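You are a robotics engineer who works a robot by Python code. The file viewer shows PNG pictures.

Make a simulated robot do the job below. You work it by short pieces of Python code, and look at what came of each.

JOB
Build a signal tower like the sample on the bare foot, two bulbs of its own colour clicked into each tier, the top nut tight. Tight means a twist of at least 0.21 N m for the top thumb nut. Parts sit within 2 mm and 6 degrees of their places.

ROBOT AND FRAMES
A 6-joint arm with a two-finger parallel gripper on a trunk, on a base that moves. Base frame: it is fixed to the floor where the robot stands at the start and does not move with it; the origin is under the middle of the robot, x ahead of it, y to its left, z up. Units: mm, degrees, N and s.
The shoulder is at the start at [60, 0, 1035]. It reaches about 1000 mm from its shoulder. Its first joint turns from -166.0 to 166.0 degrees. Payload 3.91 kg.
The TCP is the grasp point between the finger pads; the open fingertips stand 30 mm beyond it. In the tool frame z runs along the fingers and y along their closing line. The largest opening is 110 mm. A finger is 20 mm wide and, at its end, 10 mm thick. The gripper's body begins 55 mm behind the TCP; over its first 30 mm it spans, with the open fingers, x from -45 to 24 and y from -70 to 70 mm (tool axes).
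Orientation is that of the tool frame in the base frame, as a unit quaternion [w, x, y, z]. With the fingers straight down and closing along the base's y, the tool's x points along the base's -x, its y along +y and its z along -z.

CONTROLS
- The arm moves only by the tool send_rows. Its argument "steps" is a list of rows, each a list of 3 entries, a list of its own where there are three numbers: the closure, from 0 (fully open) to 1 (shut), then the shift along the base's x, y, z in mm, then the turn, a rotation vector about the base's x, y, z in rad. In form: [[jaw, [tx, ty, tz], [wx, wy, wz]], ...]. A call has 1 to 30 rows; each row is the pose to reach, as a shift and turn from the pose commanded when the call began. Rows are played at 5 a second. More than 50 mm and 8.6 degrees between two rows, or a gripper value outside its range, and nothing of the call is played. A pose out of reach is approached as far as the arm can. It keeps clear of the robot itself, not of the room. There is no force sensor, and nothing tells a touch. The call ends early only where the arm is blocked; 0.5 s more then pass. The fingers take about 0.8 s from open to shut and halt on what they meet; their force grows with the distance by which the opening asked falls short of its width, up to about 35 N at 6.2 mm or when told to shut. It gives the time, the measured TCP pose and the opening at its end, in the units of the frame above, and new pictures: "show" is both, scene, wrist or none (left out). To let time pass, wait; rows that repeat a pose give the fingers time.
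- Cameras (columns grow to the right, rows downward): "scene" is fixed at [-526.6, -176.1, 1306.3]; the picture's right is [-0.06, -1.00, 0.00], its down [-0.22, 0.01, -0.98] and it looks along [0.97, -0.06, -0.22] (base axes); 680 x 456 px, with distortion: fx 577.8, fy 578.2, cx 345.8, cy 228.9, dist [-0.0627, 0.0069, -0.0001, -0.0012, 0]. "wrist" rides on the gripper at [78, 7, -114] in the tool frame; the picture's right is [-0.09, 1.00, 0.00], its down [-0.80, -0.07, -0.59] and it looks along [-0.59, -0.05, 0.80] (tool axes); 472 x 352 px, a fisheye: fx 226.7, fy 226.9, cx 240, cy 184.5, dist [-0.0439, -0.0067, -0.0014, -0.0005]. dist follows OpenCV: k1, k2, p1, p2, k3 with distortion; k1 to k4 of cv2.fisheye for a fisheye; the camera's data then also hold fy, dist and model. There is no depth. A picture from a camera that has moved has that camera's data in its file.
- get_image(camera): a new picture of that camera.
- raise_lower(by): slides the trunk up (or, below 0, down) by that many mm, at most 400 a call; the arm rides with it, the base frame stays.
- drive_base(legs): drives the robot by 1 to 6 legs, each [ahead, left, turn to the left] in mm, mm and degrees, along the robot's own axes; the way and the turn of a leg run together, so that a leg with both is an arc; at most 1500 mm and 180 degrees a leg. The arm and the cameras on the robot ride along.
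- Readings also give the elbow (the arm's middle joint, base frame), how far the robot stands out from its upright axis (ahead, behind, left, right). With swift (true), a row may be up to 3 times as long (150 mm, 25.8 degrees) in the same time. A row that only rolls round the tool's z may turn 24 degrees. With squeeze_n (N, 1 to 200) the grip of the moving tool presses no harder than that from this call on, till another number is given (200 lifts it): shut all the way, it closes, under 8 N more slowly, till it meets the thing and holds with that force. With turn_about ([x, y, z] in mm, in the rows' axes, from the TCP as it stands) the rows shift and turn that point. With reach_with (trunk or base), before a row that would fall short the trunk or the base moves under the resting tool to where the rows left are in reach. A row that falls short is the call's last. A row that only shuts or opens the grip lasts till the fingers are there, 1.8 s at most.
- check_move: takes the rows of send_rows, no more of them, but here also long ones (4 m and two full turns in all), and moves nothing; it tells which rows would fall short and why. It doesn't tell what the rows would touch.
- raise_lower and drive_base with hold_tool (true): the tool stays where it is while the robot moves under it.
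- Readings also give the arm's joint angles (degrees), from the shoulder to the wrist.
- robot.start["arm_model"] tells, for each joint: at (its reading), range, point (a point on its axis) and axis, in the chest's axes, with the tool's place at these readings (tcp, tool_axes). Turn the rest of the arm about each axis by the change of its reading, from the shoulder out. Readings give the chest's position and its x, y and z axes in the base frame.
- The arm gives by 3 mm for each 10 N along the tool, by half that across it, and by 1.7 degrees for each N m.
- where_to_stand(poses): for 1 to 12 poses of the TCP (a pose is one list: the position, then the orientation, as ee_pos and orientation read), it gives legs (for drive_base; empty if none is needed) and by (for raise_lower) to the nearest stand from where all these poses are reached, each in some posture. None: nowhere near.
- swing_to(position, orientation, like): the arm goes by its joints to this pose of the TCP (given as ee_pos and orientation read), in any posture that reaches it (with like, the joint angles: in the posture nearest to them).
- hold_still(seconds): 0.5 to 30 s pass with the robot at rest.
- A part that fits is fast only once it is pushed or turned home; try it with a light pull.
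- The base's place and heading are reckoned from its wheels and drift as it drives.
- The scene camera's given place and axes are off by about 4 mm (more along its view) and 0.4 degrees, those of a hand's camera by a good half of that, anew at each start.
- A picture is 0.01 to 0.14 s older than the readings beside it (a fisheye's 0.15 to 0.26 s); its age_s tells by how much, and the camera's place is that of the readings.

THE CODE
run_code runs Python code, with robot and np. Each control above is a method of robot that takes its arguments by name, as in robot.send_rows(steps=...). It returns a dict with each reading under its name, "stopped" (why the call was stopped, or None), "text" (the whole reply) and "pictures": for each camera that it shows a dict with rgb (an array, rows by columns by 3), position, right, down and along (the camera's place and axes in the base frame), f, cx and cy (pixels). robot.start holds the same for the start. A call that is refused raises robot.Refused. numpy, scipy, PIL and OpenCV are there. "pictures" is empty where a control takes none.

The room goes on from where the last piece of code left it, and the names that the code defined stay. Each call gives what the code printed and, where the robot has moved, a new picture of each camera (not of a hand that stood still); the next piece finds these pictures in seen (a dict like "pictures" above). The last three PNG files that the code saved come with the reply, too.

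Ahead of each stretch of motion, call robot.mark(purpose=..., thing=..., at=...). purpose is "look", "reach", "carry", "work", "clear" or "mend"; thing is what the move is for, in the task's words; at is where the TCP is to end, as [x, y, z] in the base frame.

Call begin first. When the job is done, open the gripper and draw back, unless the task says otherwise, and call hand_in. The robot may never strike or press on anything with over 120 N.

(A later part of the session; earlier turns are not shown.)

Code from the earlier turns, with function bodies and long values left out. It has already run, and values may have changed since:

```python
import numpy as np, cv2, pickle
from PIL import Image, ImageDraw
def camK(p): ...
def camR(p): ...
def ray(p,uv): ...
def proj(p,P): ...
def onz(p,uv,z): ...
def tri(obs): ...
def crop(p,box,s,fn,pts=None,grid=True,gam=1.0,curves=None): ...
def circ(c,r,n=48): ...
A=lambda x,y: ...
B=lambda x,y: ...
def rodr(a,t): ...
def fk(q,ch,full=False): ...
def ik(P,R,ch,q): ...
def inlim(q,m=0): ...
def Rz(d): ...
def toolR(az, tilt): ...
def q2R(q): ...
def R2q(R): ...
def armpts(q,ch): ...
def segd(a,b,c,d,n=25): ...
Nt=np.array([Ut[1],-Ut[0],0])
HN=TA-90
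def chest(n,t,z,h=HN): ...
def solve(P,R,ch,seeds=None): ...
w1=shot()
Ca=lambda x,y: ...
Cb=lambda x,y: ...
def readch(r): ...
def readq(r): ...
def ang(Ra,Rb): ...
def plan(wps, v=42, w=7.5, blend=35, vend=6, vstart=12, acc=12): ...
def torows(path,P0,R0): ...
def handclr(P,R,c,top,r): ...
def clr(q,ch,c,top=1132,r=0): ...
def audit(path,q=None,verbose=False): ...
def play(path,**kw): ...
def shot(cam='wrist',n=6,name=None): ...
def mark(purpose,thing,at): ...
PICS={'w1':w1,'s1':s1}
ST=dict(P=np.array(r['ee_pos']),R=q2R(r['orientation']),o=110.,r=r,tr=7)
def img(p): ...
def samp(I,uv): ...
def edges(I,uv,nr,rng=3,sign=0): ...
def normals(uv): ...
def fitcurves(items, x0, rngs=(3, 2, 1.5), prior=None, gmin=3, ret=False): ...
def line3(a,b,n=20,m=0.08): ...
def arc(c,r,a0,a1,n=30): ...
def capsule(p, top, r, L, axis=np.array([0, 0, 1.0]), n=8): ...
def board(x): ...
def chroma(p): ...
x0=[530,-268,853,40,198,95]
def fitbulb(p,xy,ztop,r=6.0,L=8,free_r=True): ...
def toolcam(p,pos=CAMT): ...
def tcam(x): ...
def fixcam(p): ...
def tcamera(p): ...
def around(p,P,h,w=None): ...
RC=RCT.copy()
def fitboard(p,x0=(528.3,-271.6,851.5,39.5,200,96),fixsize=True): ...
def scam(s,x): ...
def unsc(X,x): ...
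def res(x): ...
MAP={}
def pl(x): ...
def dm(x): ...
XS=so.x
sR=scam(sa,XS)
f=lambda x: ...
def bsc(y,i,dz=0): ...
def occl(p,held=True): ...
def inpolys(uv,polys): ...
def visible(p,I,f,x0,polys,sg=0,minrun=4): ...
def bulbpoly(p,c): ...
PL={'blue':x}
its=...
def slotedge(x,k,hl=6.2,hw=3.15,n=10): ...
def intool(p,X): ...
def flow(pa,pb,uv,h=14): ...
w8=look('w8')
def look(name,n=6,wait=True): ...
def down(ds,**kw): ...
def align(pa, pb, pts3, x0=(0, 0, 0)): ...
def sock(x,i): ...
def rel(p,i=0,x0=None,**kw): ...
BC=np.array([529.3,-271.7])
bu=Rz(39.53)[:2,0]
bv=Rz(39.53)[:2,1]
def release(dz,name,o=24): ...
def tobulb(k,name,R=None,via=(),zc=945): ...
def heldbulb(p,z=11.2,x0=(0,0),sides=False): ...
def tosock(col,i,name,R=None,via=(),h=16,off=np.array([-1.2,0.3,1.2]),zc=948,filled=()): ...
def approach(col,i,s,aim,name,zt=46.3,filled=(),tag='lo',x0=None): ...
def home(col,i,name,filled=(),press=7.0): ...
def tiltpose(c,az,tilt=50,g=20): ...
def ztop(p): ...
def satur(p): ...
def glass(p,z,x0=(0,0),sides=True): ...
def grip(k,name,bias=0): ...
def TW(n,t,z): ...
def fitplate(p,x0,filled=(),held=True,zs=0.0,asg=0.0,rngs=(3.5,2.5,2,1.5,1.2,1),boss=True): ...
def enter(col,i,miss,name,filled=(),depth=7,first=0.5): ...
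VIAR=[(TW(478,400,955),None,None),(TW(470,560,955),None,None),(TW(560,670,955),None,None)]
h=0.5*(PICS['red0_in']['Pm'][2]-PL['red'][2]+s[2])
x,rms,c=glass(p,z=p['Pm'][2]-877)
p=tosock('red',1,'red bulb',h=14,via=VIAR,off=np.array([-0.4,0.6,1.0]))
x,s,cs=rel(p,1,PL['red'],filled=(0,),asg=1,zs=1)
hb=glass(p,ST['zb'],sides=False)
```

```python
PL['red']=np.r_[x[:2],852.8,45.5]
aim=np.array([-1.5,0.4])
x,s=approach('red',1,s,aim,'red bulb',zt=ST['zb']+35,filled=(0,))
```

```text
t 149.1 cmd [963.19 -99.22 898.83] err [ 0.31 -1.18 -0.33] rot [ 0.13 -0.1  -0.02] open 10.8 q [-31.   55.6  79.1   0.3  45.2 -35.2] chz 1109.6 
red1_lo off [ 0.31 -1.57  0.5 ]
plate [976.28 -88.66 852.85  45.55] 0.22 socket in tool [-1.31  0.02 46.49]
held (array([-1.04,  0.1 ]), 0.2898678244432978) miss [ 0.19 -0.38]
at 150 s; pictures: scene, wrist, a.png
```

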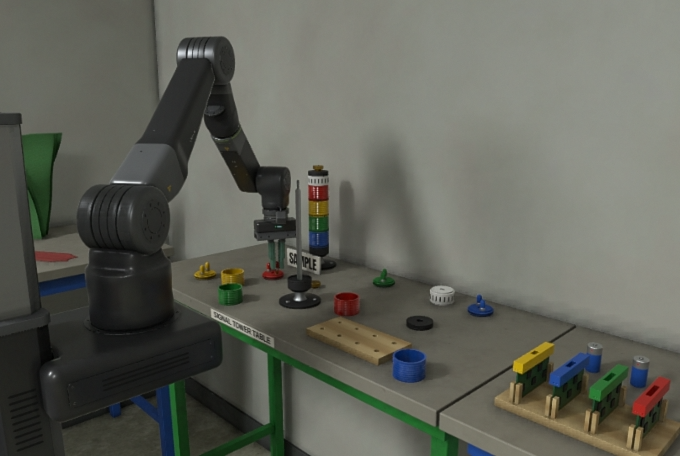

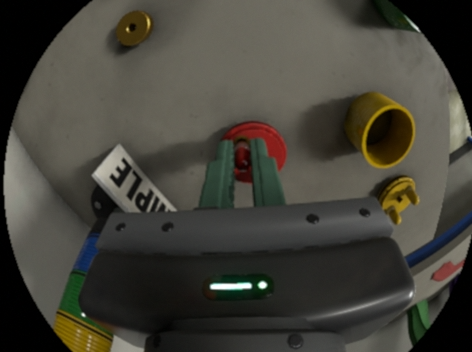

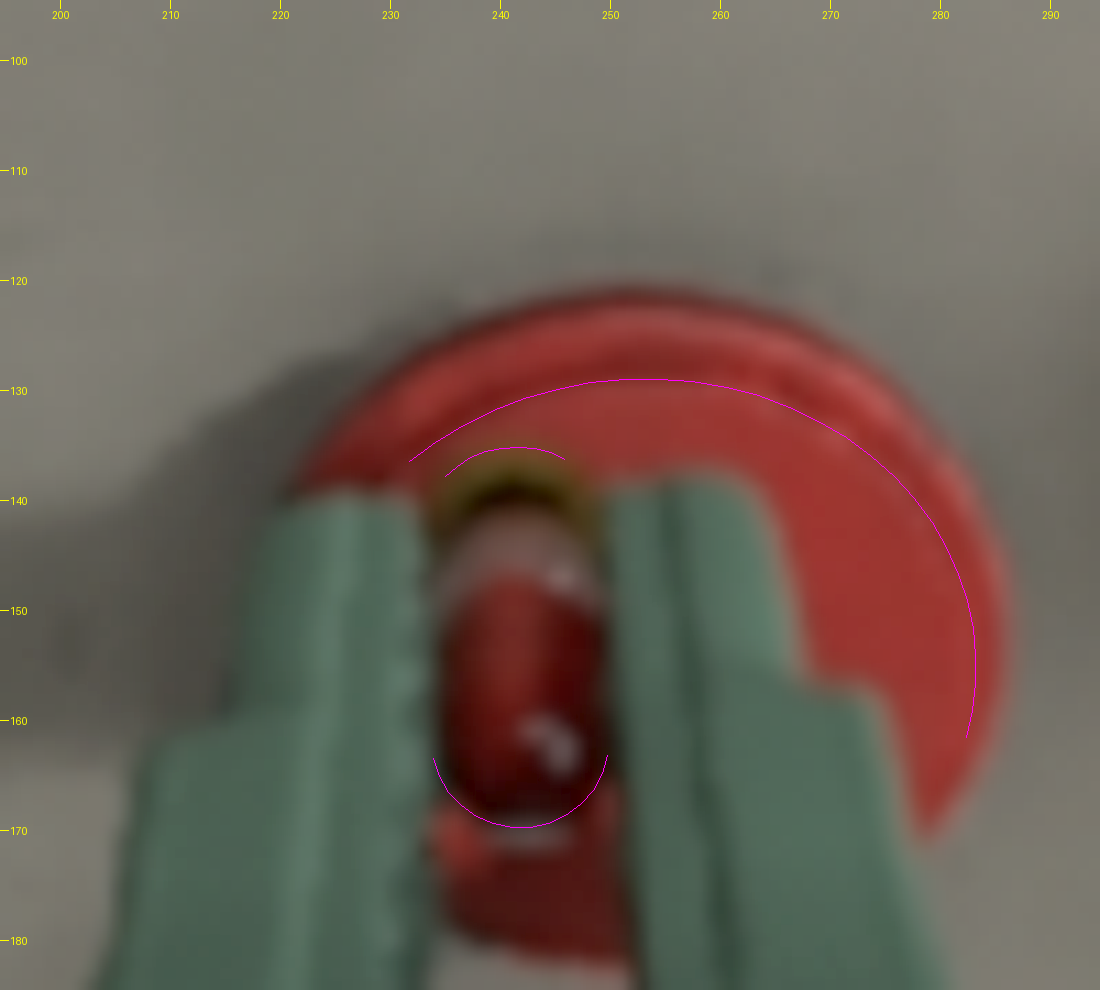

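```python
PL['red']=np.r_[x[:2],852.8,45.5]
x,s=enter('red',1,np.array([0.15,-0.3]),'red bulb',filled=(0,),depth=7.5,first=1.0)
h=PICS['red1_in']['Pm'][2]-PL['red'][2]
if h<ST['zb']+31.3: pa,pb=home('red',1,'red bulb',filled=(0,))
```

```text
t 150.8 cmd [963.13 -99.55 891.33] err [-0.33 -0.15  1.97] rot [ 0.13 -0.1  -0.02] open 10.8 q [-31.   56.2  79.1   0.3  44.6 -35.3] chz 1109.7 
red1_in off [-0.76 -0.46  1.69]
TCP above plate top 40.22350769025502
plate [975.85 -87.65 852.79  45.5 ] 0.18 socket in tool [-2.07  0.02 40.24]
t 152.2 cmd [963.13 -99.55 879.83] err [-0.83  0.75  8.47] rot [-0.08 -0.24 -0.02] open 10.8 q [-31.   56.8  79.1   0.2  43.9 -35.2] chz 1110.3 
red1_home off [-0.91  0.15  8.7 ]
TCP above plate top 35.73264756057597 expected 35.229845705111345
t 153.7 cmd [963.13 -99.55 890.63] err [ 0.87  0.15 -0.83] rot [ 0.02 -0.11 -0.02] open 10.8 q [-31.   56.4  79.    0.2  44.4 -35.2] chz 1109.0 
red1_pull off [ 0.21 -0.84  0.26]
rise 2.355557505492129
plate flow in hand picture [-0.01 -0.06] held [-1.1   0.03] [-1.11  0.05]
plate flow in scene [ 0.51 -0.67]
at 154 s; pictures: scene, wrist, c.png, a.png, b.png
```

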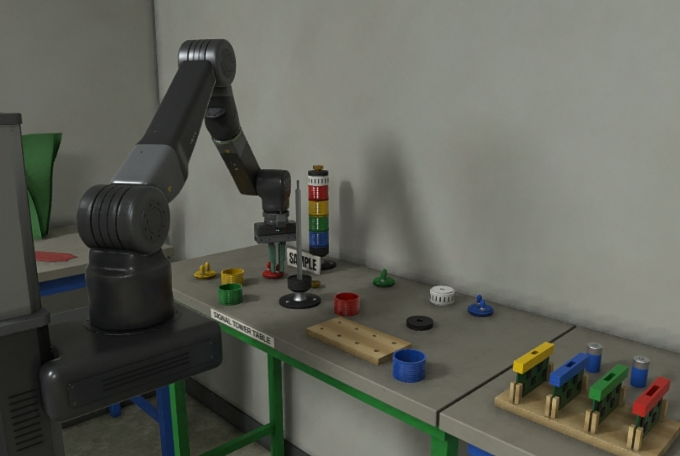

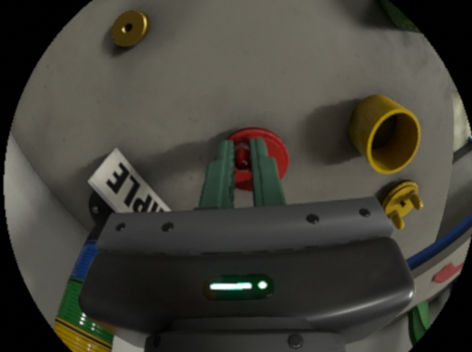

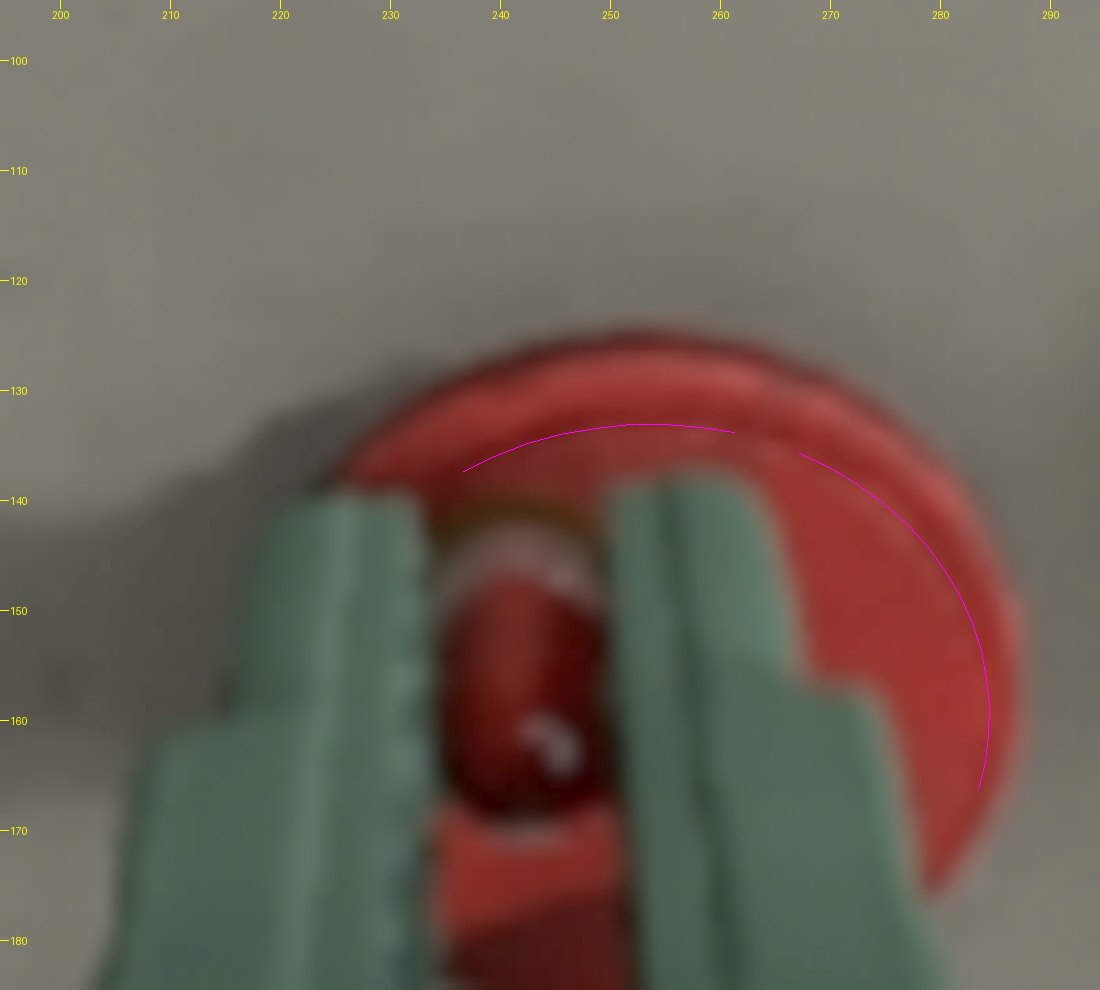

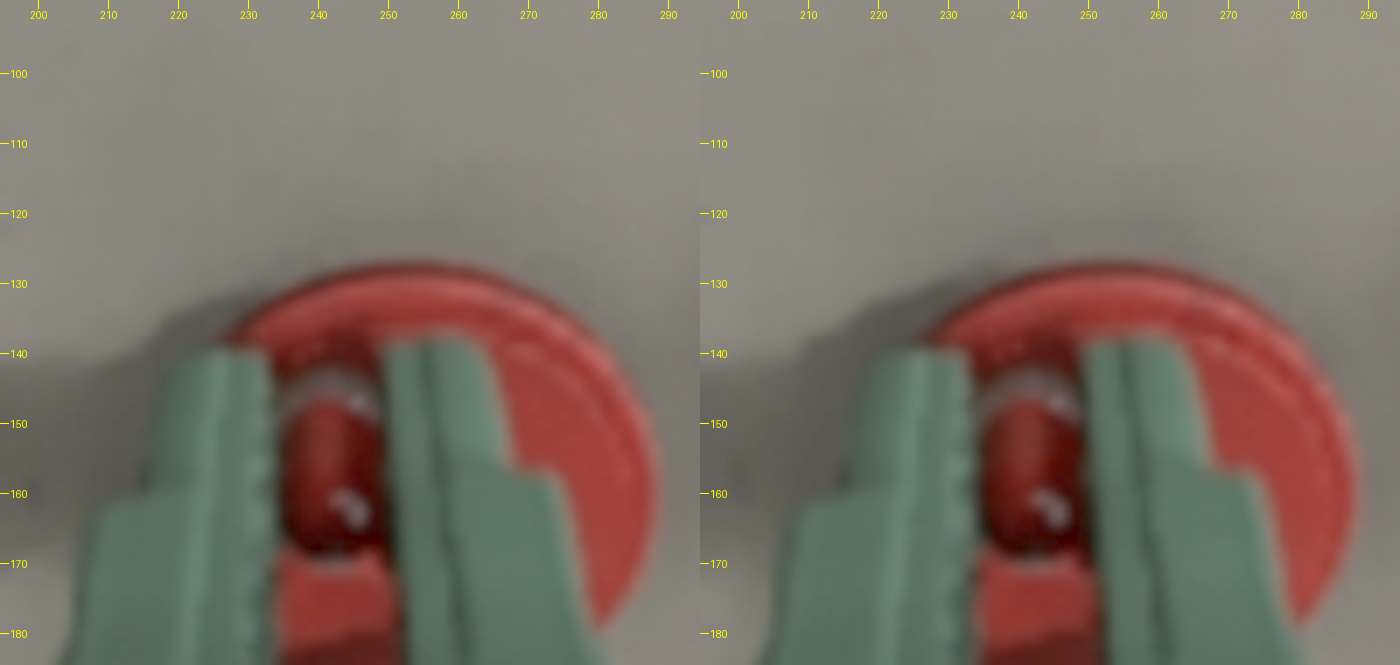

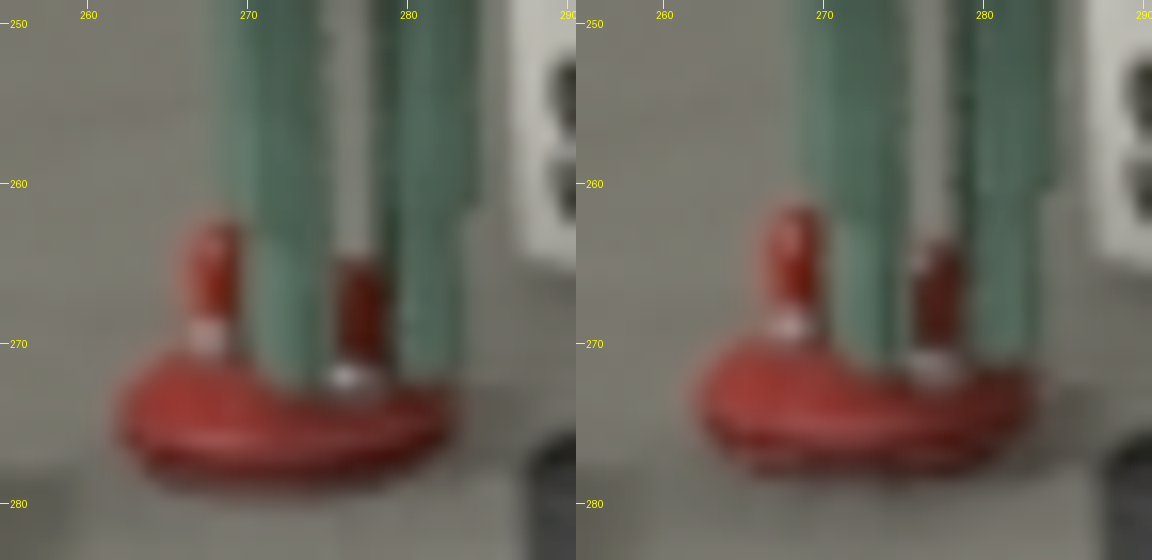

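```python
def cr(nm,X,h,s,gam=0.6): 
    p=PICS[nm]; u,v=proj(p,X)[0].round(); return np.array(crop(p,(u-h,v-h,u+h,v+h),s,None,gam=gam))
row1=[cr('w8',[745,-495,860],40,6),cr('green1_lo',[745,-495,860],40,6),cr('blue1_hi',[603,-411,848],40,6,0.45)]
row2=[cr('r1_pre',[603,-411,848],30,8,0.45),cr('red1_hi',[879,-199,850],30,8),cr('green1_hi',[879,-199,850],30,8)]
Image.fromarray(np.vstack([np.hstack(row1),np.hstack(row2)])).save('a.png')
row1=[cr('w5',[889,-376,848],24,10),cr('r2_pre',[665,-565,852],24,10),cr('red0_hi',[991,96,852],40,6)]
row2=[cr('yellow0_hi',[921,13,860],48,5),cr('y1_pre',[385,-347,860],60,4),cr('green1_hi',[1075,-212,930],60,4)]
Image.fromarray(np.vstack([np.hstack(row1),np.hstack(row2)])).save('b.png')
sn=scam(shot('scene',n=8),XS)
Image.fromarray(np.hstack([crop(sn,(300,160,336,262),10,None,gam=0.7),crop(sn,(385,340,436,391),20,None,gam=0.7)])).save('c.png')
```

```text
at 154 s; pictures: a.png, b.png, c.png
```

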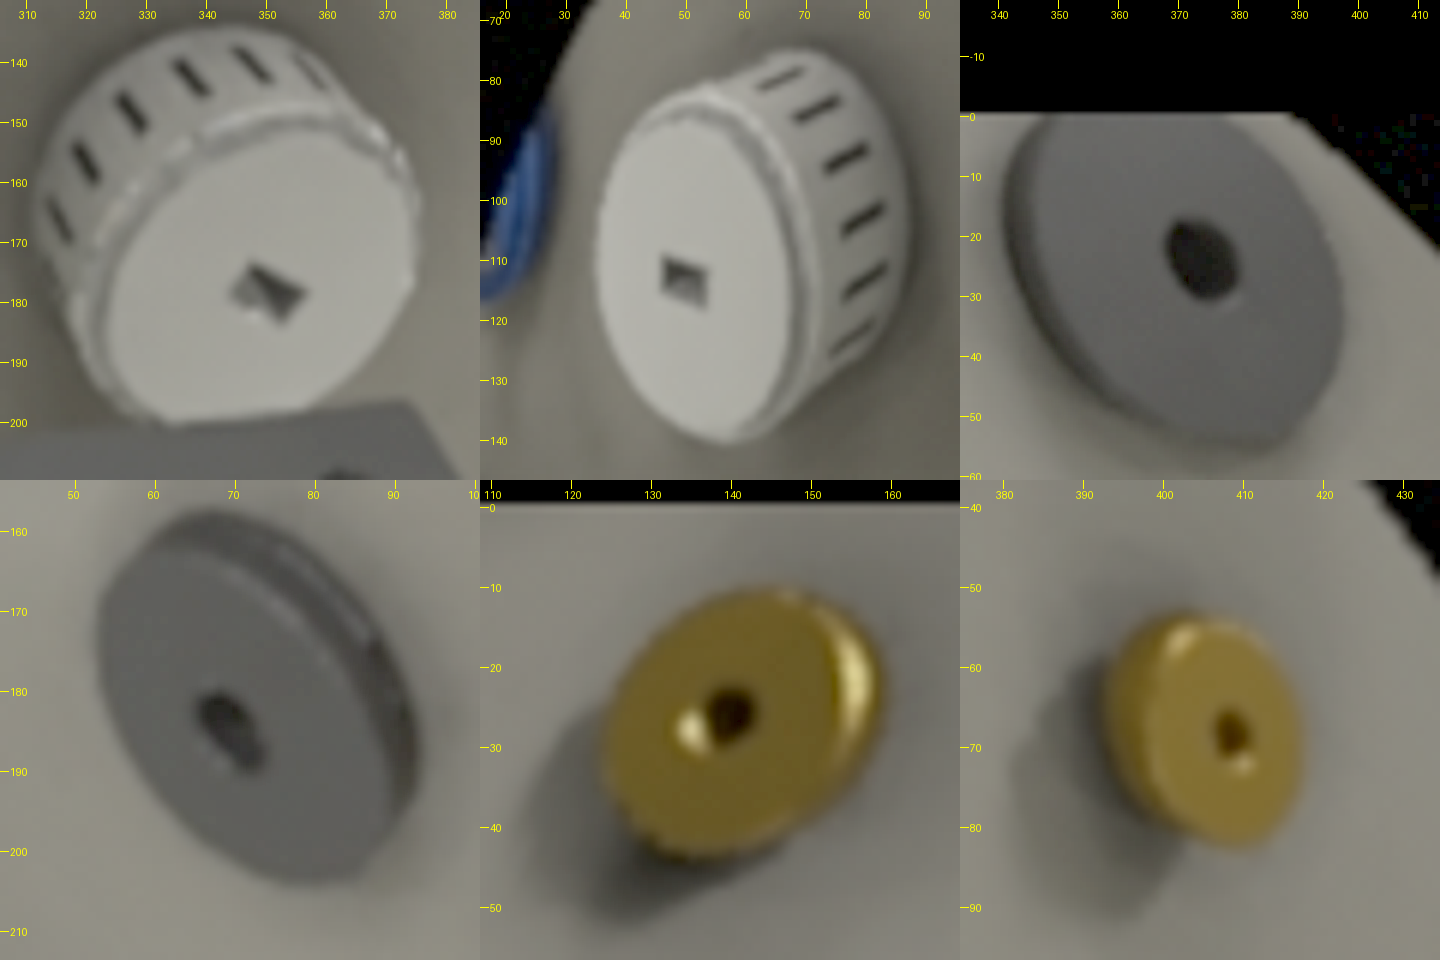

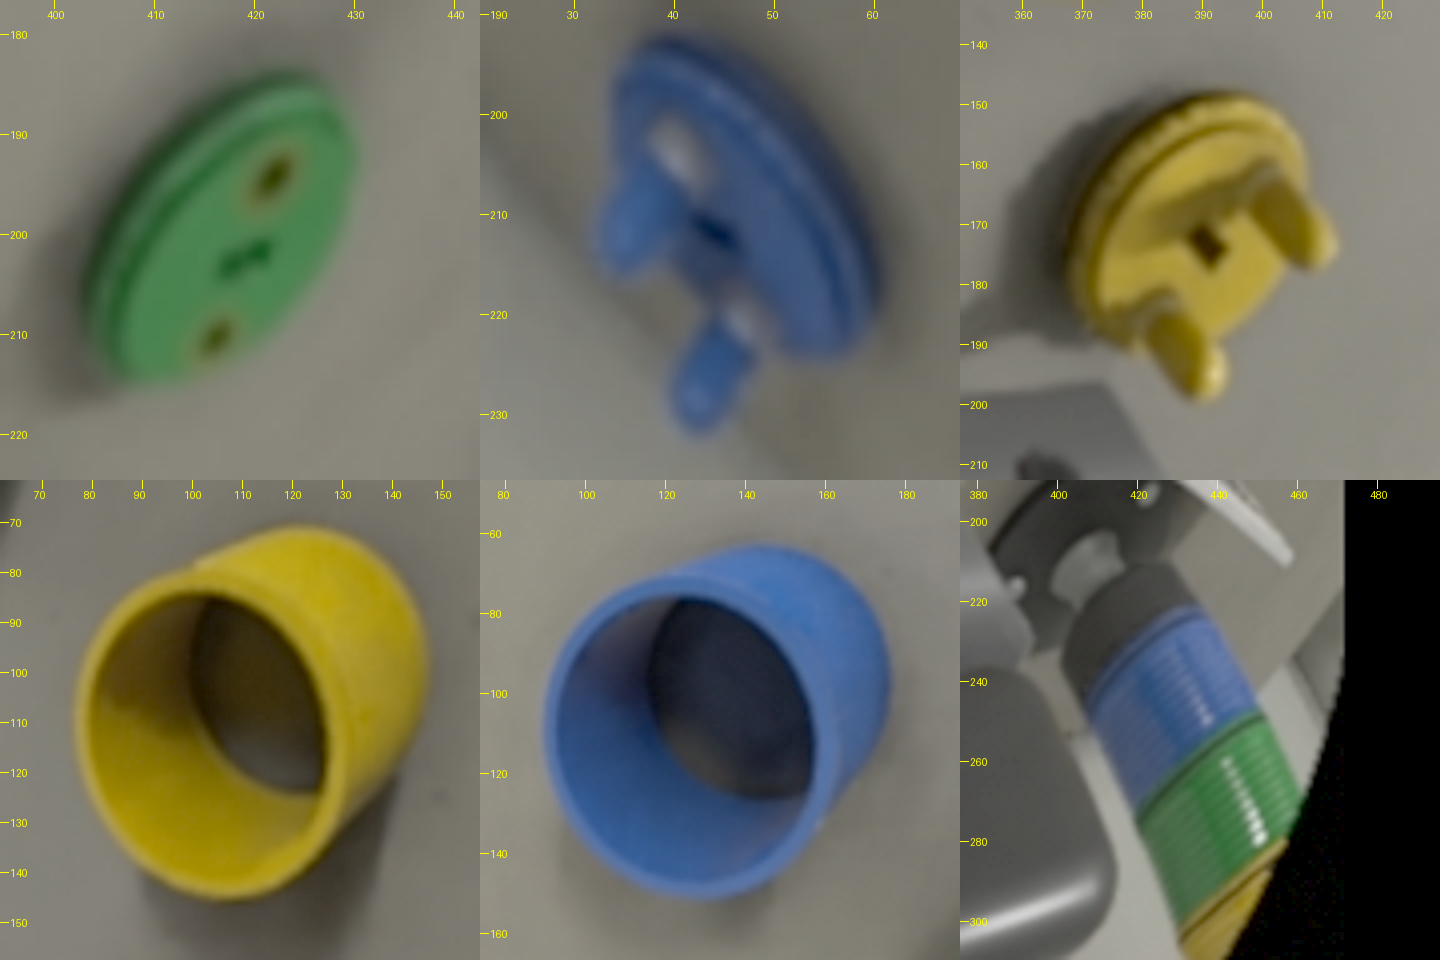

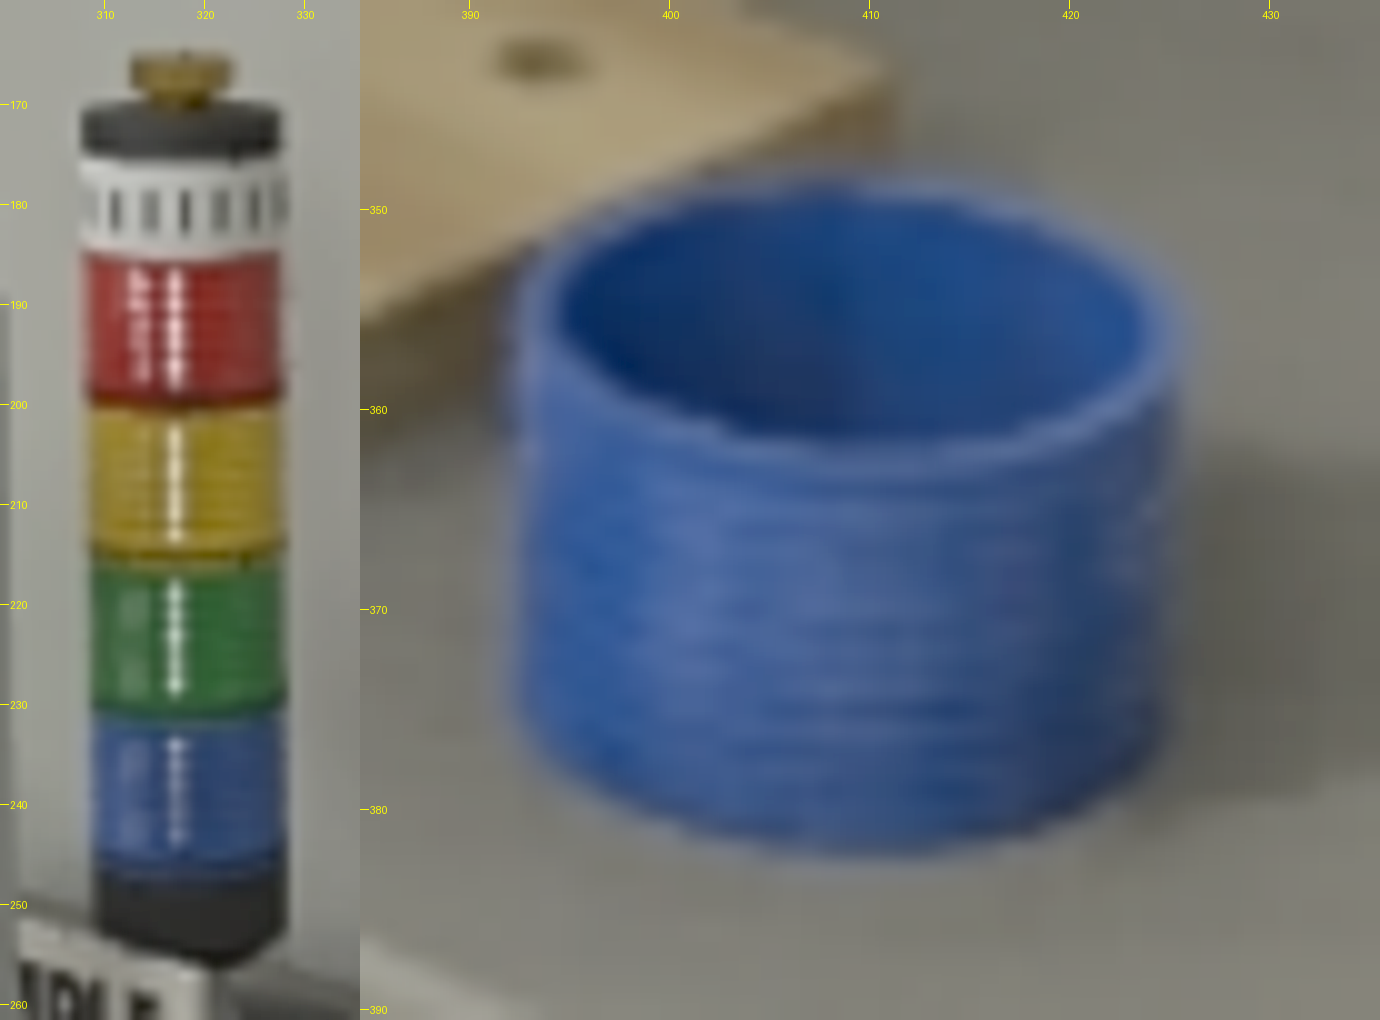

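```python
def azto(p,c): return np.degrees(np.arctan2(p['position'][1]-c[1],p['position'][0]-c[0]))
def wristmask(p): return occl(p,held=p['open']<14) if p['model']=='fisheye' else []
def okfish(p,uv): return (np.hypot(uv[:,0]-240,uv[:,1]-184)<228)&(uv[:,1]>3) if p['model']=='fisheye' else np.ones(len(uv),bool)
def vis2(p,f,x0,extra=(),I=None,sg=0):
    uv=proj(p,f(np.array(x0,float))); idx=np.where(~inpolys(uv,list(wristmask(p))+list(extra))&okfish(p,uv))[0]; its=[]
    for run in np.split(idx,np.where(np.diff(idx)>1)[0]+1):
        if len(run)>=4: its.append((p,img(p) if I is None else I,lambda x,run=run:f(x)[run],sg))
    return its
def fitlens(ps,x0,prior=None):
    # x: cx,cy,ztop,R,r,zbottom
    its=[]
    for p in ps:
        a=azto(p,x0)
        its+=vis2(p,lambda x,a=a:arc(x[:3],x[3],a+100,a+260,30),x0)
        its+=vis2(p,lambda x,a=a:arc(x[:3],x[4],a-80,a+80,30),x0)
        its+=vis2(p,lambda x,a=a:arc([x[0],x[1],x[5]],x[3],a-65,a+65,26),x0)
    return fitcurves(its,x0,rngs=(4,3,2,1.5,1),prior=prior)
LN={}
x,rms=fitlens([PICS[k] for k in ('y1_pre','b1_pre','g2_pre')]+[sn],[385,-347,877,28.5,25.5,840.5]); print('blue',x,rms); LN['blue']=x
x,rms=fitlens([PICS[k] for k in ('yellow0_hi','yellow0_lo','yellow1_hi','red0_hi','red1_hi','red1_lo')],[920.7,13.3,877,28.5,25.5,840.5]); print('yellow',x,rms); LN['yellow']=x
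for k,c in (('green',MAP['gl']),('red',MAP['rl'])):
    x,rms=fitlens([w1,sR],[c[0],c[1],878,28.5,25.5,840.5],prior=lambda x:(x[3:5]-LN['yellow'][3:5])*3); print(k,x,rms); LN[k]=x
def fitdisc(ps,x0,bottom=True,hole=None,rb=None):
    its=[]
    for p in ps:
        a=azto(p,x0)
        its+=vis2(p,lambda x,a=a:arc(x[:3],x[3],a+100,a+260,30),x0)
        its+=vis2(p,lambda x,a=a:arc([x[0],x[1],x[4]],x[3] if rb is None else rb,a-65,a+65,26),x0)
        if hole and p['model']=='fisheye': its+=vis2(p,lambda x,a=a:arc(x[:3],x[5],a-90,a+90,12),x0)
    return fitcurves(its,x0,rngs=(3,2,1.5,1))
print('cap',fitdisc([PICS[k] for k in ('blue1_hi','blue1_lo','r1_pre','r2_pre','w2')]+[sR],[603.5,-411,852,28.5,840.5,6],hole=1))
print('nut',fitdisc([PICS[k] for k in ('red1_hi','red1_lo','green1_hi','green0_lo','yellow1_hi','w1')],[879.5,-199,853,14,846,3],hole=1))
print('buz',fitdisc([PICS[k] for k in ('w8','w11','green1_lo','green0_lo','green1_hi')]+[sR],[744.5,-495,872,25.4,844.5],rb=28.5))
for nm in ('w8','green1_lo','green1_hi'):
    p=PICS[nm]
    its=[(p,img(p),lambda y,k=k:slotedge([y[0],y[1],872,y[2]],k,6.3,3.2),0) for k in range(4)]
    print(nm,'buzzer slot',fitcurves(its,[745,-495,123],rngs=(2,1.5,1)))
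# foot cup
its=[];x0=[771.5,-159,902,28.5]
its+=vis2(sR,lambda x:arc(x[:3],x[3],-75,-25,12),x0)+vis2(sR,lambda x:arc(x[:3],x[3],25,80,12),x0)
for sg in(-1,1): its.append((sR,sR['F'],lambda x,sg=sg:line3([x[0],x[1]+sg*x[3],x[2]-4],[x[0],x[1]+sg*x[3],x[2]-16],n=6),0))
print('cup',fitcurves(its,x0,rngs=(2,1.5,1),prior=lambda x:(x[0]-771.7)*5))
for v in (165,169.7,175.5,185.3,200.3,216.2,231.7,247.5):
    d=ray(sn,(318,v))[0]; t=((1079-(28.5 if v>170 else 0))-sn['position'][0])/d[0]; print('sample',v,sn['position']+d*t)
```

```text
blue [ 382.65 -348.66  872.93   29.36   25.83  838.87] 0.3308450119289128
yellow [919.98  13.67 873.97  26.58  25.37 833.41] 0.40053958515383314
Traceback (most recent call last):
  File "code69", line 23, in <module>
    x,rms=fitlens([w1,sR],[c[0],c[1],878,28.5,25.5,840.5],prior=lambda x:(x[3:5]-LN['yellow'][3:5])*3); print(k,x,rms); LN[k]=x
          ~~~~~~~^^^^^^^^^^^^^^^^^^^^^^^^^^^^^^^^^^^^^^^^^^^^^^^^^^^^^^^^^^^^^^^^^^^^^^^^^^^^^^^^^^^^^
  File "code69", line 15, in fitlens
    its+=vis2(p,lambda x,a=a:arc(x[:3],x[3],a+100,a+260,30),x0)
         ~~~~^^^^^^^^^^^^^^^^^^^^^^^^^^^^^^^^^^^^^^^^^^^^^^^^^^
  File "code69", line 6, in vis2
    uv=proj(p,f(np.array(x0,float))); idx=np.where(~inpolys(uv,list(wristmask(p))+list(extra))&okfish(p,uv))[0]; its=[]
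                                                                    ~~~~~~~~~^^^
  File "code69", line 3, in wristmask
    def wristmask(p): return occl(p,held=p['open']<14) if p['model']=='fisheye' else []
                                         ~^^^^^^^^
KeyError: 'open'
at 154 s; pictures: none, as the robot has not moved
```

```python
w1['open']=110.
def fitlens(ps,x0,prior=None,rngs=(4,3,2,1.5,1),cur=False):
    its=[]
    for p in ps:
        a=azto(p,x0); Sx=satur(p)
        its+=vis2(p,lambda x,a=a:arc(x[:3],x[3],a+105,a+255,30),x0)
        its+=vis2(p,lambda x,a=a:arc(x[:3],x[4],a-70,a+70,30),x0)
        its+=vis2(p,lambda x,a=a:arc([x[0],x[1],x[5]],x[3],a-65,a+65,26),x0)
    x,rms=fitcurves(its,x0,rngs=rngs,prior=prior)
    return x,rms,its
def show(its,x,ps,c,h,s,fn,gam=0.6):
    ims=[]
    for p in ps:
        u,v=proj(p,c)[0].round(); ims.append(np.array(crop(p,(u-h,v-h,u+h,v+h),s,None,gam=gam,curves=[proj(q,f(x)) for q,_,f,_ in its if q is p])))
    Image.fromarray(np.hstack(ims)).save(fn)
for ps,c in (([PICS['y1_pre']],(384,-347)),([PICS['g2_pre']],(384,-347)),([PICS['b1_pre']],(384,-347)),([sn],(384,-347)),([PICS['yellow0_hi']],(921,13)),([PICS['red0_hi']],(921,13)),([PICS['red1_lo']],(921,13))):
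    x,rms,its=fitlens(ps,[c[0],c[1],877,28.5,25.5,840.5],prior=lambda x:np.r_[(x[5]-840.5)*10]); print(x,rms)
ps=[PICS['y1_pre'],PICS['g2_pre'],sn]
x,rms,its=fitlens(ps,[384,-347,877,28.5,25.5,840.5],prior=lambda x:np.r_[(x[5]-840.5)*10]); print(x,rms); show(its,x,ps,[384,-347,860],50,5,'a.png')
for k,c in (('green',MAP['gl']),('red',MAP['rl'])):
    x,rms,its=fitlens([w1,sR],[c[0],c[1],877,28.5,25.5,840.5],prior=lambda x:np.r_[(x[3:6]-[28.5,25.5,840.5])*3]); print(k,x,rms); LN[k]=x
def fitdisc(ps,x0,bottom=True,hole=None,rb=None):
    its=[]
    for p in ps:
        a=azto(p,x0)
        its+=vis2(p,lambda x,a=a:arc(x[:3],x[3],a+100,a+260,30),x0)
        its+=vis2(p,lambda x,a=a:arc([x[0],x[1],x[4]],x[3] if rb is None else rb,a-65,a+65,26),x0)
        if hole and p['model']=='fisheye': its+=vis2(p,lambda x,a=a:arc(x[:3],x[5],a-90,a+90,12),x0)
    return fitcurves(its,x0,rngs=(3,2,1.5,1))
print('cap',fitdisc([PICS[k] for k in ('blue1_hi','blue1_lo','r1_pre','r2_pre','w2')]+[sR],[603.5,-411,852,28.5,840.5,6],hole=1))
print('nut',fitdisc([PICS[k] for k in ('red1_hi','red1_lo','green1_hi','green0_lo','yellow1_hi','w1')],[879.5,-199,853,14,846,3],hole=1))
print('buz',fitdisc([PICS[k] for k in ('w8','w11','green1_lo','green0_lo','green1_hi')]+[sR],[744.5,-495,872,25.4,844.5],rb=28.5))
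for nm in ('w8','green1_lo','green1_hi'):
    p=PICS[nm]
    its=[(p,img(p),lambda y,k=k:slotedge([y[0],y[1],872,y[2]],k,6.3,3.2),0) for k in range(4)]
    print(nm,'buzzer slot',fitcurves(its,[745,-495,123],rngs=(2,1.5,1)))
its=[];x0=[771.5,-159,902,28.5]
its+=vis2(sR,lambda x:arc(x[:3],x[3],-75,-25,12),x0)+vis2(sR,lambda x:arc(x[:3],x[3],25,80,12),x0)
for sg in(-1,1): its.append((sR,sR['F'],lambda x,sg=sg:line3([x[0],x[1]+sg*x[3],x[2]-4],[x[0],x[1]+sg*x[3],x[2]-16],n=6),0))
print('cup',fitcurves(its,x0,rngs=(2,1.5,1),prior=lambda x:(x[0]-771.7)*5))
for v in (165,169.7,175.5,185.3,200.3,216.2,231.7,247.5):
    d=ray(sn,(318,v))[0]; t=((1079-(28.5 if v>170 else 0))-sn['position'][0])/d[0]; print('sample',v,sn['position']+d*t)
```

```text
[ 382.98 -346.86  875.88   28.49   25.44  840.5 ] 0.1315248585557683
[ 382.99 -348.33  874.7    28.97   25.67  840.5 ] 0.18156345699961404
[ 383.01 -344.93  876.03   28.32   25.29  840.5 ] 0.1341062539368656
[ 375.84 -346.35  878.3    25.67   25.02  840.5 ] 0.15094158182295647
[919.65  15.05 875.78  28.93  25.45 840.5 ] 0.13577772960686313
[919.98   9.77 882.26  24.34  24.21 840.5 ] 0.19467619543147344
[919.45   7.79 880.51  24.83  24.44 840.5 ] 0.19161929664583358
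[ 382.71 -348.53  873.3    29.35   25.78  839.83] 0.5911098026425607
green [790.98   3.96 874.95  27.68  24.19 839.08] 0.5667298743564029
red [ 701.02 -267.41  875.48   25.1    27.1   838.53] 1.0541658559637108
cap (array([ 603.69, -412.55,  849.68,   28.98,  839.44,    6.59]), 0.37370797039960124)
nut (array([ 880.22, -197.75,  853.99,   14.15,  844.69,    2.99]), 0.387030472330728)
buz (array([ 746.63, -496.07,  869.89,   26.59,  841.72]), 0.339714400197341)
w8 buzzer slot (array([ 745.37, -496.17,  128.15]), 0.17716317185738223)
green1_lo buzzer slot (array([ 747.51, -494.65,  125.85]), 0.13039892869358527)
green1_hi buzzer slot (array([ 746.56, -494.27,  126.43]), 0.11826651500854188)
cup (array([ 771.7 , -158.96,  899.44,   27.92]), 0.10036108302729045)
sample 165 [1079.   -216.51 1129.42]
sample 169.7 [1079.   -216.37 1116.28]
sample 175.5 [1050.5  -215.25 1103.68]
sample 185.3 [1050.5  -214.96 1076.52]
sample 200.3 [1050.5  -214.52 1034.56]
sample 216.2 [1050.5  -214.04  989.59]
sample 231.7 [1050.5  -213.56  945.22]
sample 247.5 [1050.5  -213.06  899.44]
at 154 s; pictures: a.png
```

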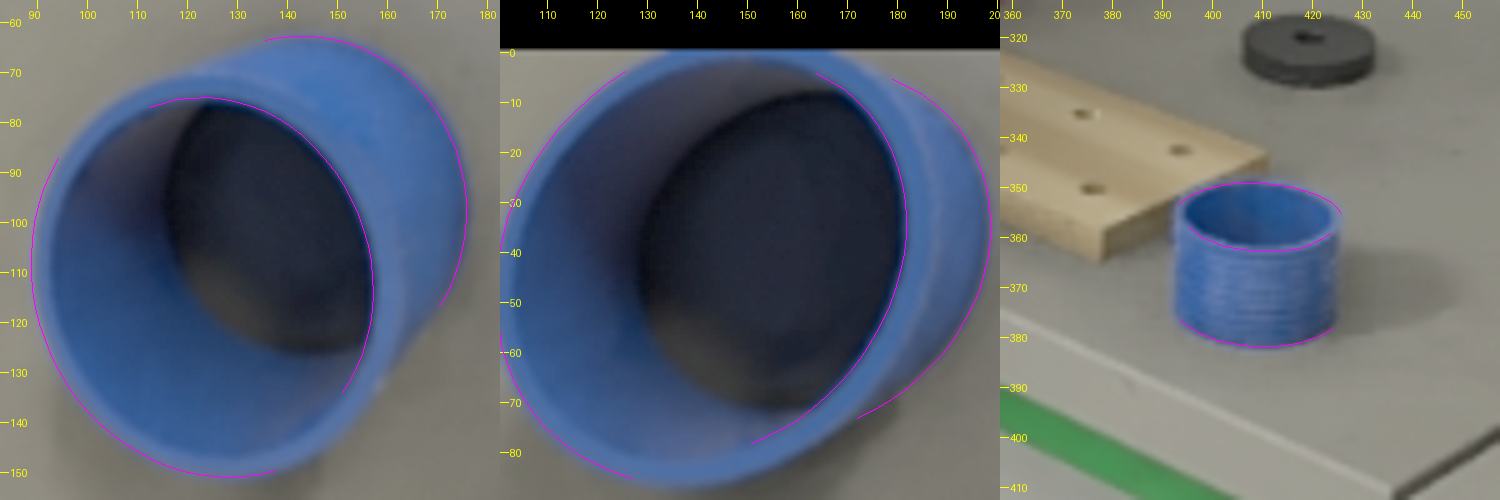

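```python
lib8=r'''
def boxpts(x0,x1,y0,y1,z0,z1,st=6):
    ax=[np.linspace(a,b,max(2,int(np.ceil((b-a)/st))+1)) for a,b in ((x0,x1),(y0,y1),(z0,z1))]
    G=np.stack(np.meshgrid(*ax,indexing='ij'),-1).reshape(-1,3)
    m=(np.isin(G[:,0],[x0,x1]))|(np.isin(G[:,1],[y0,y1]))|(np.isin(G[:,2],[z0,z1])); return G[m]
def cylpts(r,z0,z1,st=8):
    a=np.linspace(0,2*np.pi,int(2*np.pi*r/st),endpoint=False)
    return np.concatenate([np.c_[r*np.cos(a),r*np.sin(a),np.full(len(a),z)] for z in np.linspace(z0,z1,int((z1-z0)/st)+2)])
BODY=np.r_[boxpts(-45,24,-60,60,-103,-55),cylpts(37,-140,-103),cylpts(41,-245,-140),boxpts(72,108,-12,26,-148,-106),boxpts(35,75,-2,16,-132,-122)]
def fingers(o):
    h=o/2; F=np.r_[boxpts(-10,10,h,h+10,5,30,5),boxpts(-10,10,h,h+14,-45,5,5),boxpts(-12,12,h-2,h+17,-55,-45,5)]
    return np.r_[F,F*[1,-1,1]]
def cyld(X,c):
    dr=np.hypot(X[:,0]-c[0],X[:,1]-c[1])-c[2]; dz=X[:,2]-c[3]
    return np.where((dr>0)&(dz>0),np.hypot(dr,dz),np.maximum(dr,dz)).min()
def capd(a,b,r,c,n=30):
    X=a+(b-a)*np.linspace(0,1,n)[:,None]; return cyld(X,c)-r
def clear(P,R,o,q,ch,skip=(),held=None):
    B=P+BODY@R.T; F=P+fingers(o)@R.T; a=armpts(q,ch); out={}
    H=None if held is None else P+held@R.T
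    for k,cs in OBS.items():
        ds=[]
        for c in cs:
            d=[cyld(B,c),capd(a['f0'],a['w0'],44,c),capd(a['w0'],a['w1'],44,c),capd(a['sh'],a['el'],60,c)]
            if k not in skip:
                d.append(cyld(F,c))
                if H is not None: d.append(cyld(H,c))
            ds.append(min(d))
        out[k]=min(ds)
    out['wall']=min(WALLN-(np.r_[B,F]@Nt).max(),WALLN-a['w0']@Nt-44)
    out['table']=B[:,2].min()-840
    return out
def worst(d,n=3): return [(k,int(round(v))) for k,v in sorted(d.items(),key=lambda kv:kv[1])[:n]]
CORNER=np.array([-10,0,30.])
def tpose(c,az,tilt):
    R=toolR(az,tilt); return np.array(c,float)-R@CORNER,R
def audit2(path,skip=(),held=None,q=None,verbose=False):
    q=readq(ST['r']) if q is None else q; ch=readch(ST['r']); qs=[q]; W={}; good=True
    for p,r_,o in path:
        q,ok=ik(p,r_,ch,q); qs.append(q); good&=ok and inlim(q,2)
        d=clear(p,r_,max(o,ST.get('w',0)),q,ch,skip,held)
        for k,v in d.items(): W[k]=min(W.get(k,1e9),v)
        if verbose: print(p.round(),q.round(),worst(d))
    qs=np.array(qs); print('rows',len(path),'ok',good,worst(W,5),'qend',q.round(),'max dq',np.abs(np.diff(qs,axis=0)).max(0).round())
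    return good,min(W.values()),q
'''
open('lib8.py','w').write(lib8); exec(lib8)
p=PICS['red1_hi']; print('sign',onz(p,[(126,139),(186,212)],885), onz(PICS['green1_hi'],[(407,158),(458,208)],885))
print('wall',[onz(w8,uv,840)@Nt for uv in ((20,128),(100,157),(180,183))],[onz(PICS['green1_hi'],uv,840)@Nt for uv in ((20,145),(100,177),(180,200))])
sa_,sb_=TW(806,608,0),TW(806,755,0)
OBS={'tower':[(771.7,-159.2,7,1131),(771.7,-159.2,29,900),(771.7,-159.2,48,850)],'sample':[(1078,-216,29,1130)],
'sign':[(*(sa_+(sb_-sa_)*f)[:2],8,890) for f in np.linspace(0,1,12)],
'p_blue':[(665.3,-565.3,29,878)],'p_green':[(889.6,-376.8,29,878)],'p_yellow':[(990.8,96.9,29,878)],'p_red':[(976,-88.3,29,878)],
'l_blue':[(383.3,-347,29,877)],'l_green':[(792.5,3.8,29,877)],'l_yellow':[(920,14,29,877)],'l_red':[(701.6,-265.8,29,877)],
'buz':[(746,-495.3,29,872)],'cap':[(603.6,-412,29,852)],'nut':[(880,-198,15,855)],
'board':[(*(BC+bu*a+bv*b),30,853) for a in (-75,-25,25,75) for b in (-24,24)],
'other':[(*onz(sR,uv,z)[:2],45,925) for uv,z in (((520,365),915),((548,350),915),((595,350),890))]}
print(OBS['other']); WALLN=955
ch=readch(ST['r'])
def best(k,z,das,tilts=(46,50)):
    c=OBS[k][0]
    for tl in tilts:
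        for da in das:
            P,R=tpose([c[0],c[1],z],HN+da,tl); so=[q for q in solve(P,R,ch) if q[4]>0 and q[3]<0]
            keep=OBS.pop(k)
            print(k,tl,da,[(q.round().astype(int).tolist(),worst(clear(P,R,76,q,ch))) for q in so]); OBS[k]=keep
best('p_blue',842.5,(-55,-45,-35))
best('p_green',842.5,(-80,-72,-65,-58))
```

```text
sign [[ 963.85 -188.96  885.  ]
 [1027.41 -138.37  885.  ]] [[ 947.6  -241.24  885.  ]
 [1101.54 -122.48  885.  ]]
wall [np.float64(930.3443356328887), np.float64(935.9401306437129), np.float64(938.9857621702012)] [np.float64(947.9266168673801), np.float64(952.4663529049078), np.float64(950.350152935506)]
[(np.float64(248.57812525164047), np.float64(-492.95587284502625), 45, 925), (np.float64(296.41838291958675), np.float64(-558.5335107886688), 45, 925), (np.float64(340.2785378528582), np.float64(-665.0797536347757), 45, 925)]
p_blue 46 -55 [([18, 70, 76, -102, 26, -49], [('buz', 4), ('table', 36), ('cap', 40)])]
p_blue 46 -45 [([22, 69, 78, -123, 19, -40], [('buz', 4), ('table', 36), ('cap', 42)])]
p_blue 46 -35 [([27, 68, 77, -153, 11, -22], [('buz', 8), ('table', 36), ('cap', 48)])]
p_blue 50 -55 [([18, 70, 77, -111, 29, -40], [('buz', -2), ('table', 30), ('cap', 35)])]
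p_blue 50 -45 [([23, 69, 79, -133, 23, -30], [('buz', -2), ('table', 30), ('cap', 35)])]
p_blue 50 -35 [([27, 68, 77, -160, 16, -14], [('buz', 6), ('table', 30), ('cap', 41)])]
p_green 46 -80 [([-17, 75, 61, -53, 64, -51], [('sample', 7), ('table', 36), ('wall', 38)])]
p_green 46 -72 [([-16, 73, 67, -59, 57, -51], [('sample', 22), ('tower', 35), ('table', 36)])]
p_green 46 -65 [([-16, 71, 72, -66, 51, -50], [('tower', 27), ('table', 36), ('wall', 41)])]
p_green 46 -58 [([-14, 70, 77, -74, 45, -48], [('tower', 16), ('table', 36), ('wall', 43)])]
p_green 50 -80 [([-18, 76, 60, -56, 66, -48], [('sample', -4), ('table', 30), ('sign', 31)])]
p_green 50 -72 [([-17, 74, 67, -63, 59, -47], [('sample', 15), ('table', 30), ('tower', 38)])]
p_green 50 -65 [([-16, 72, 72, -70, 53, -45], [('tower', 30), ('table', 30), ('sample', 37)])]
p_green 50 -58 [([-15, 71, 77, -79, 48, -43], [('tower', 18), ('table', 30), ('wall', 43)])]
at 154 s; pictures: none, as the robot has not moved
```

```python
cam_box=np.array([77.3,6,-115.3])+boxpts(-14,14,-14,14,-29,0,7)@np.array([RC[1],RC[0],RC[2]])
BODY=np.r_[boxpts(-23,24,-61,61,-103,-55),boxpts(-45,-23,-32,32,-103,-55),cylpts(37,-140,-103),cylpts(41,-245,-140),cam_box,boxpts(35,75,-2,16,-132,-122),boxpts(40,92,0,12,-152,-146)]
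WALLN=940; PL['red']=np.array([976.2,-88.3,852.8,45.5])
release(2.8,'red bulb')
TL=45
Pst,Rst=tpose([771.7,-159.2,1152],HN-88,TL)
P0=ST['P'].copy()
path=plan([(P0+[0,0,60],None,None),(np.r_[P0[:2]+[-20,10],1110],toolR(208,22),55),(Pst+[45,38,8],Rst,76),(Pst,Rst,76)],blend=45)
good,c,q=audit2(path,skip=('p_red',))
if good and c>12:
    mark('reach','blue tier plate',tpose([665.3,-565.3,842.5],HN-45,TL)[0]); play(path); pr=look('rod0',n=10); sr0=scam(shot('scene',name='s_rod0'),XS)
    u,v=proj(pr,[771.7,-159.2,1120])[0]
    crop(pr,(u-40,v-40,u+40,v+30),16,'a.png',gam=0.7); crop(sr0,(200,40,340,200),7,'b.png',gam=0.6)
```

```text
t 155.2 cmd [963.13 -99.55 887.83] err [-0.33 -1.65  0.17] rot [ 0.11  0.02 -0.02] open 24.2 q [-31.   56.8  78.9   0.2  44.3 -35.2] chz 1109.1 
rows 14 ok True [('tower', 37), ('sign', 70), ('l_yellow', 70), ('sample', 70), ('p_red', 82)] qend [-32.  28.  92. -38.  87. -49.] max dq [2. 3. 5. 6. 9. 2.]
t 158.6 cmd [ 782.13 -149.65 1180.28] err [0.77 1.85 2.72] rot [-0.07  0.06  0.3 ] open 76.0 q [-32.3  27.2  92.6 -38.2  87.1 -49.1] chz 1109.1 
rod0 off [0.52 1.68 2.06]
at 159 s; pictures: scene, wrist, a.png, b.png
```

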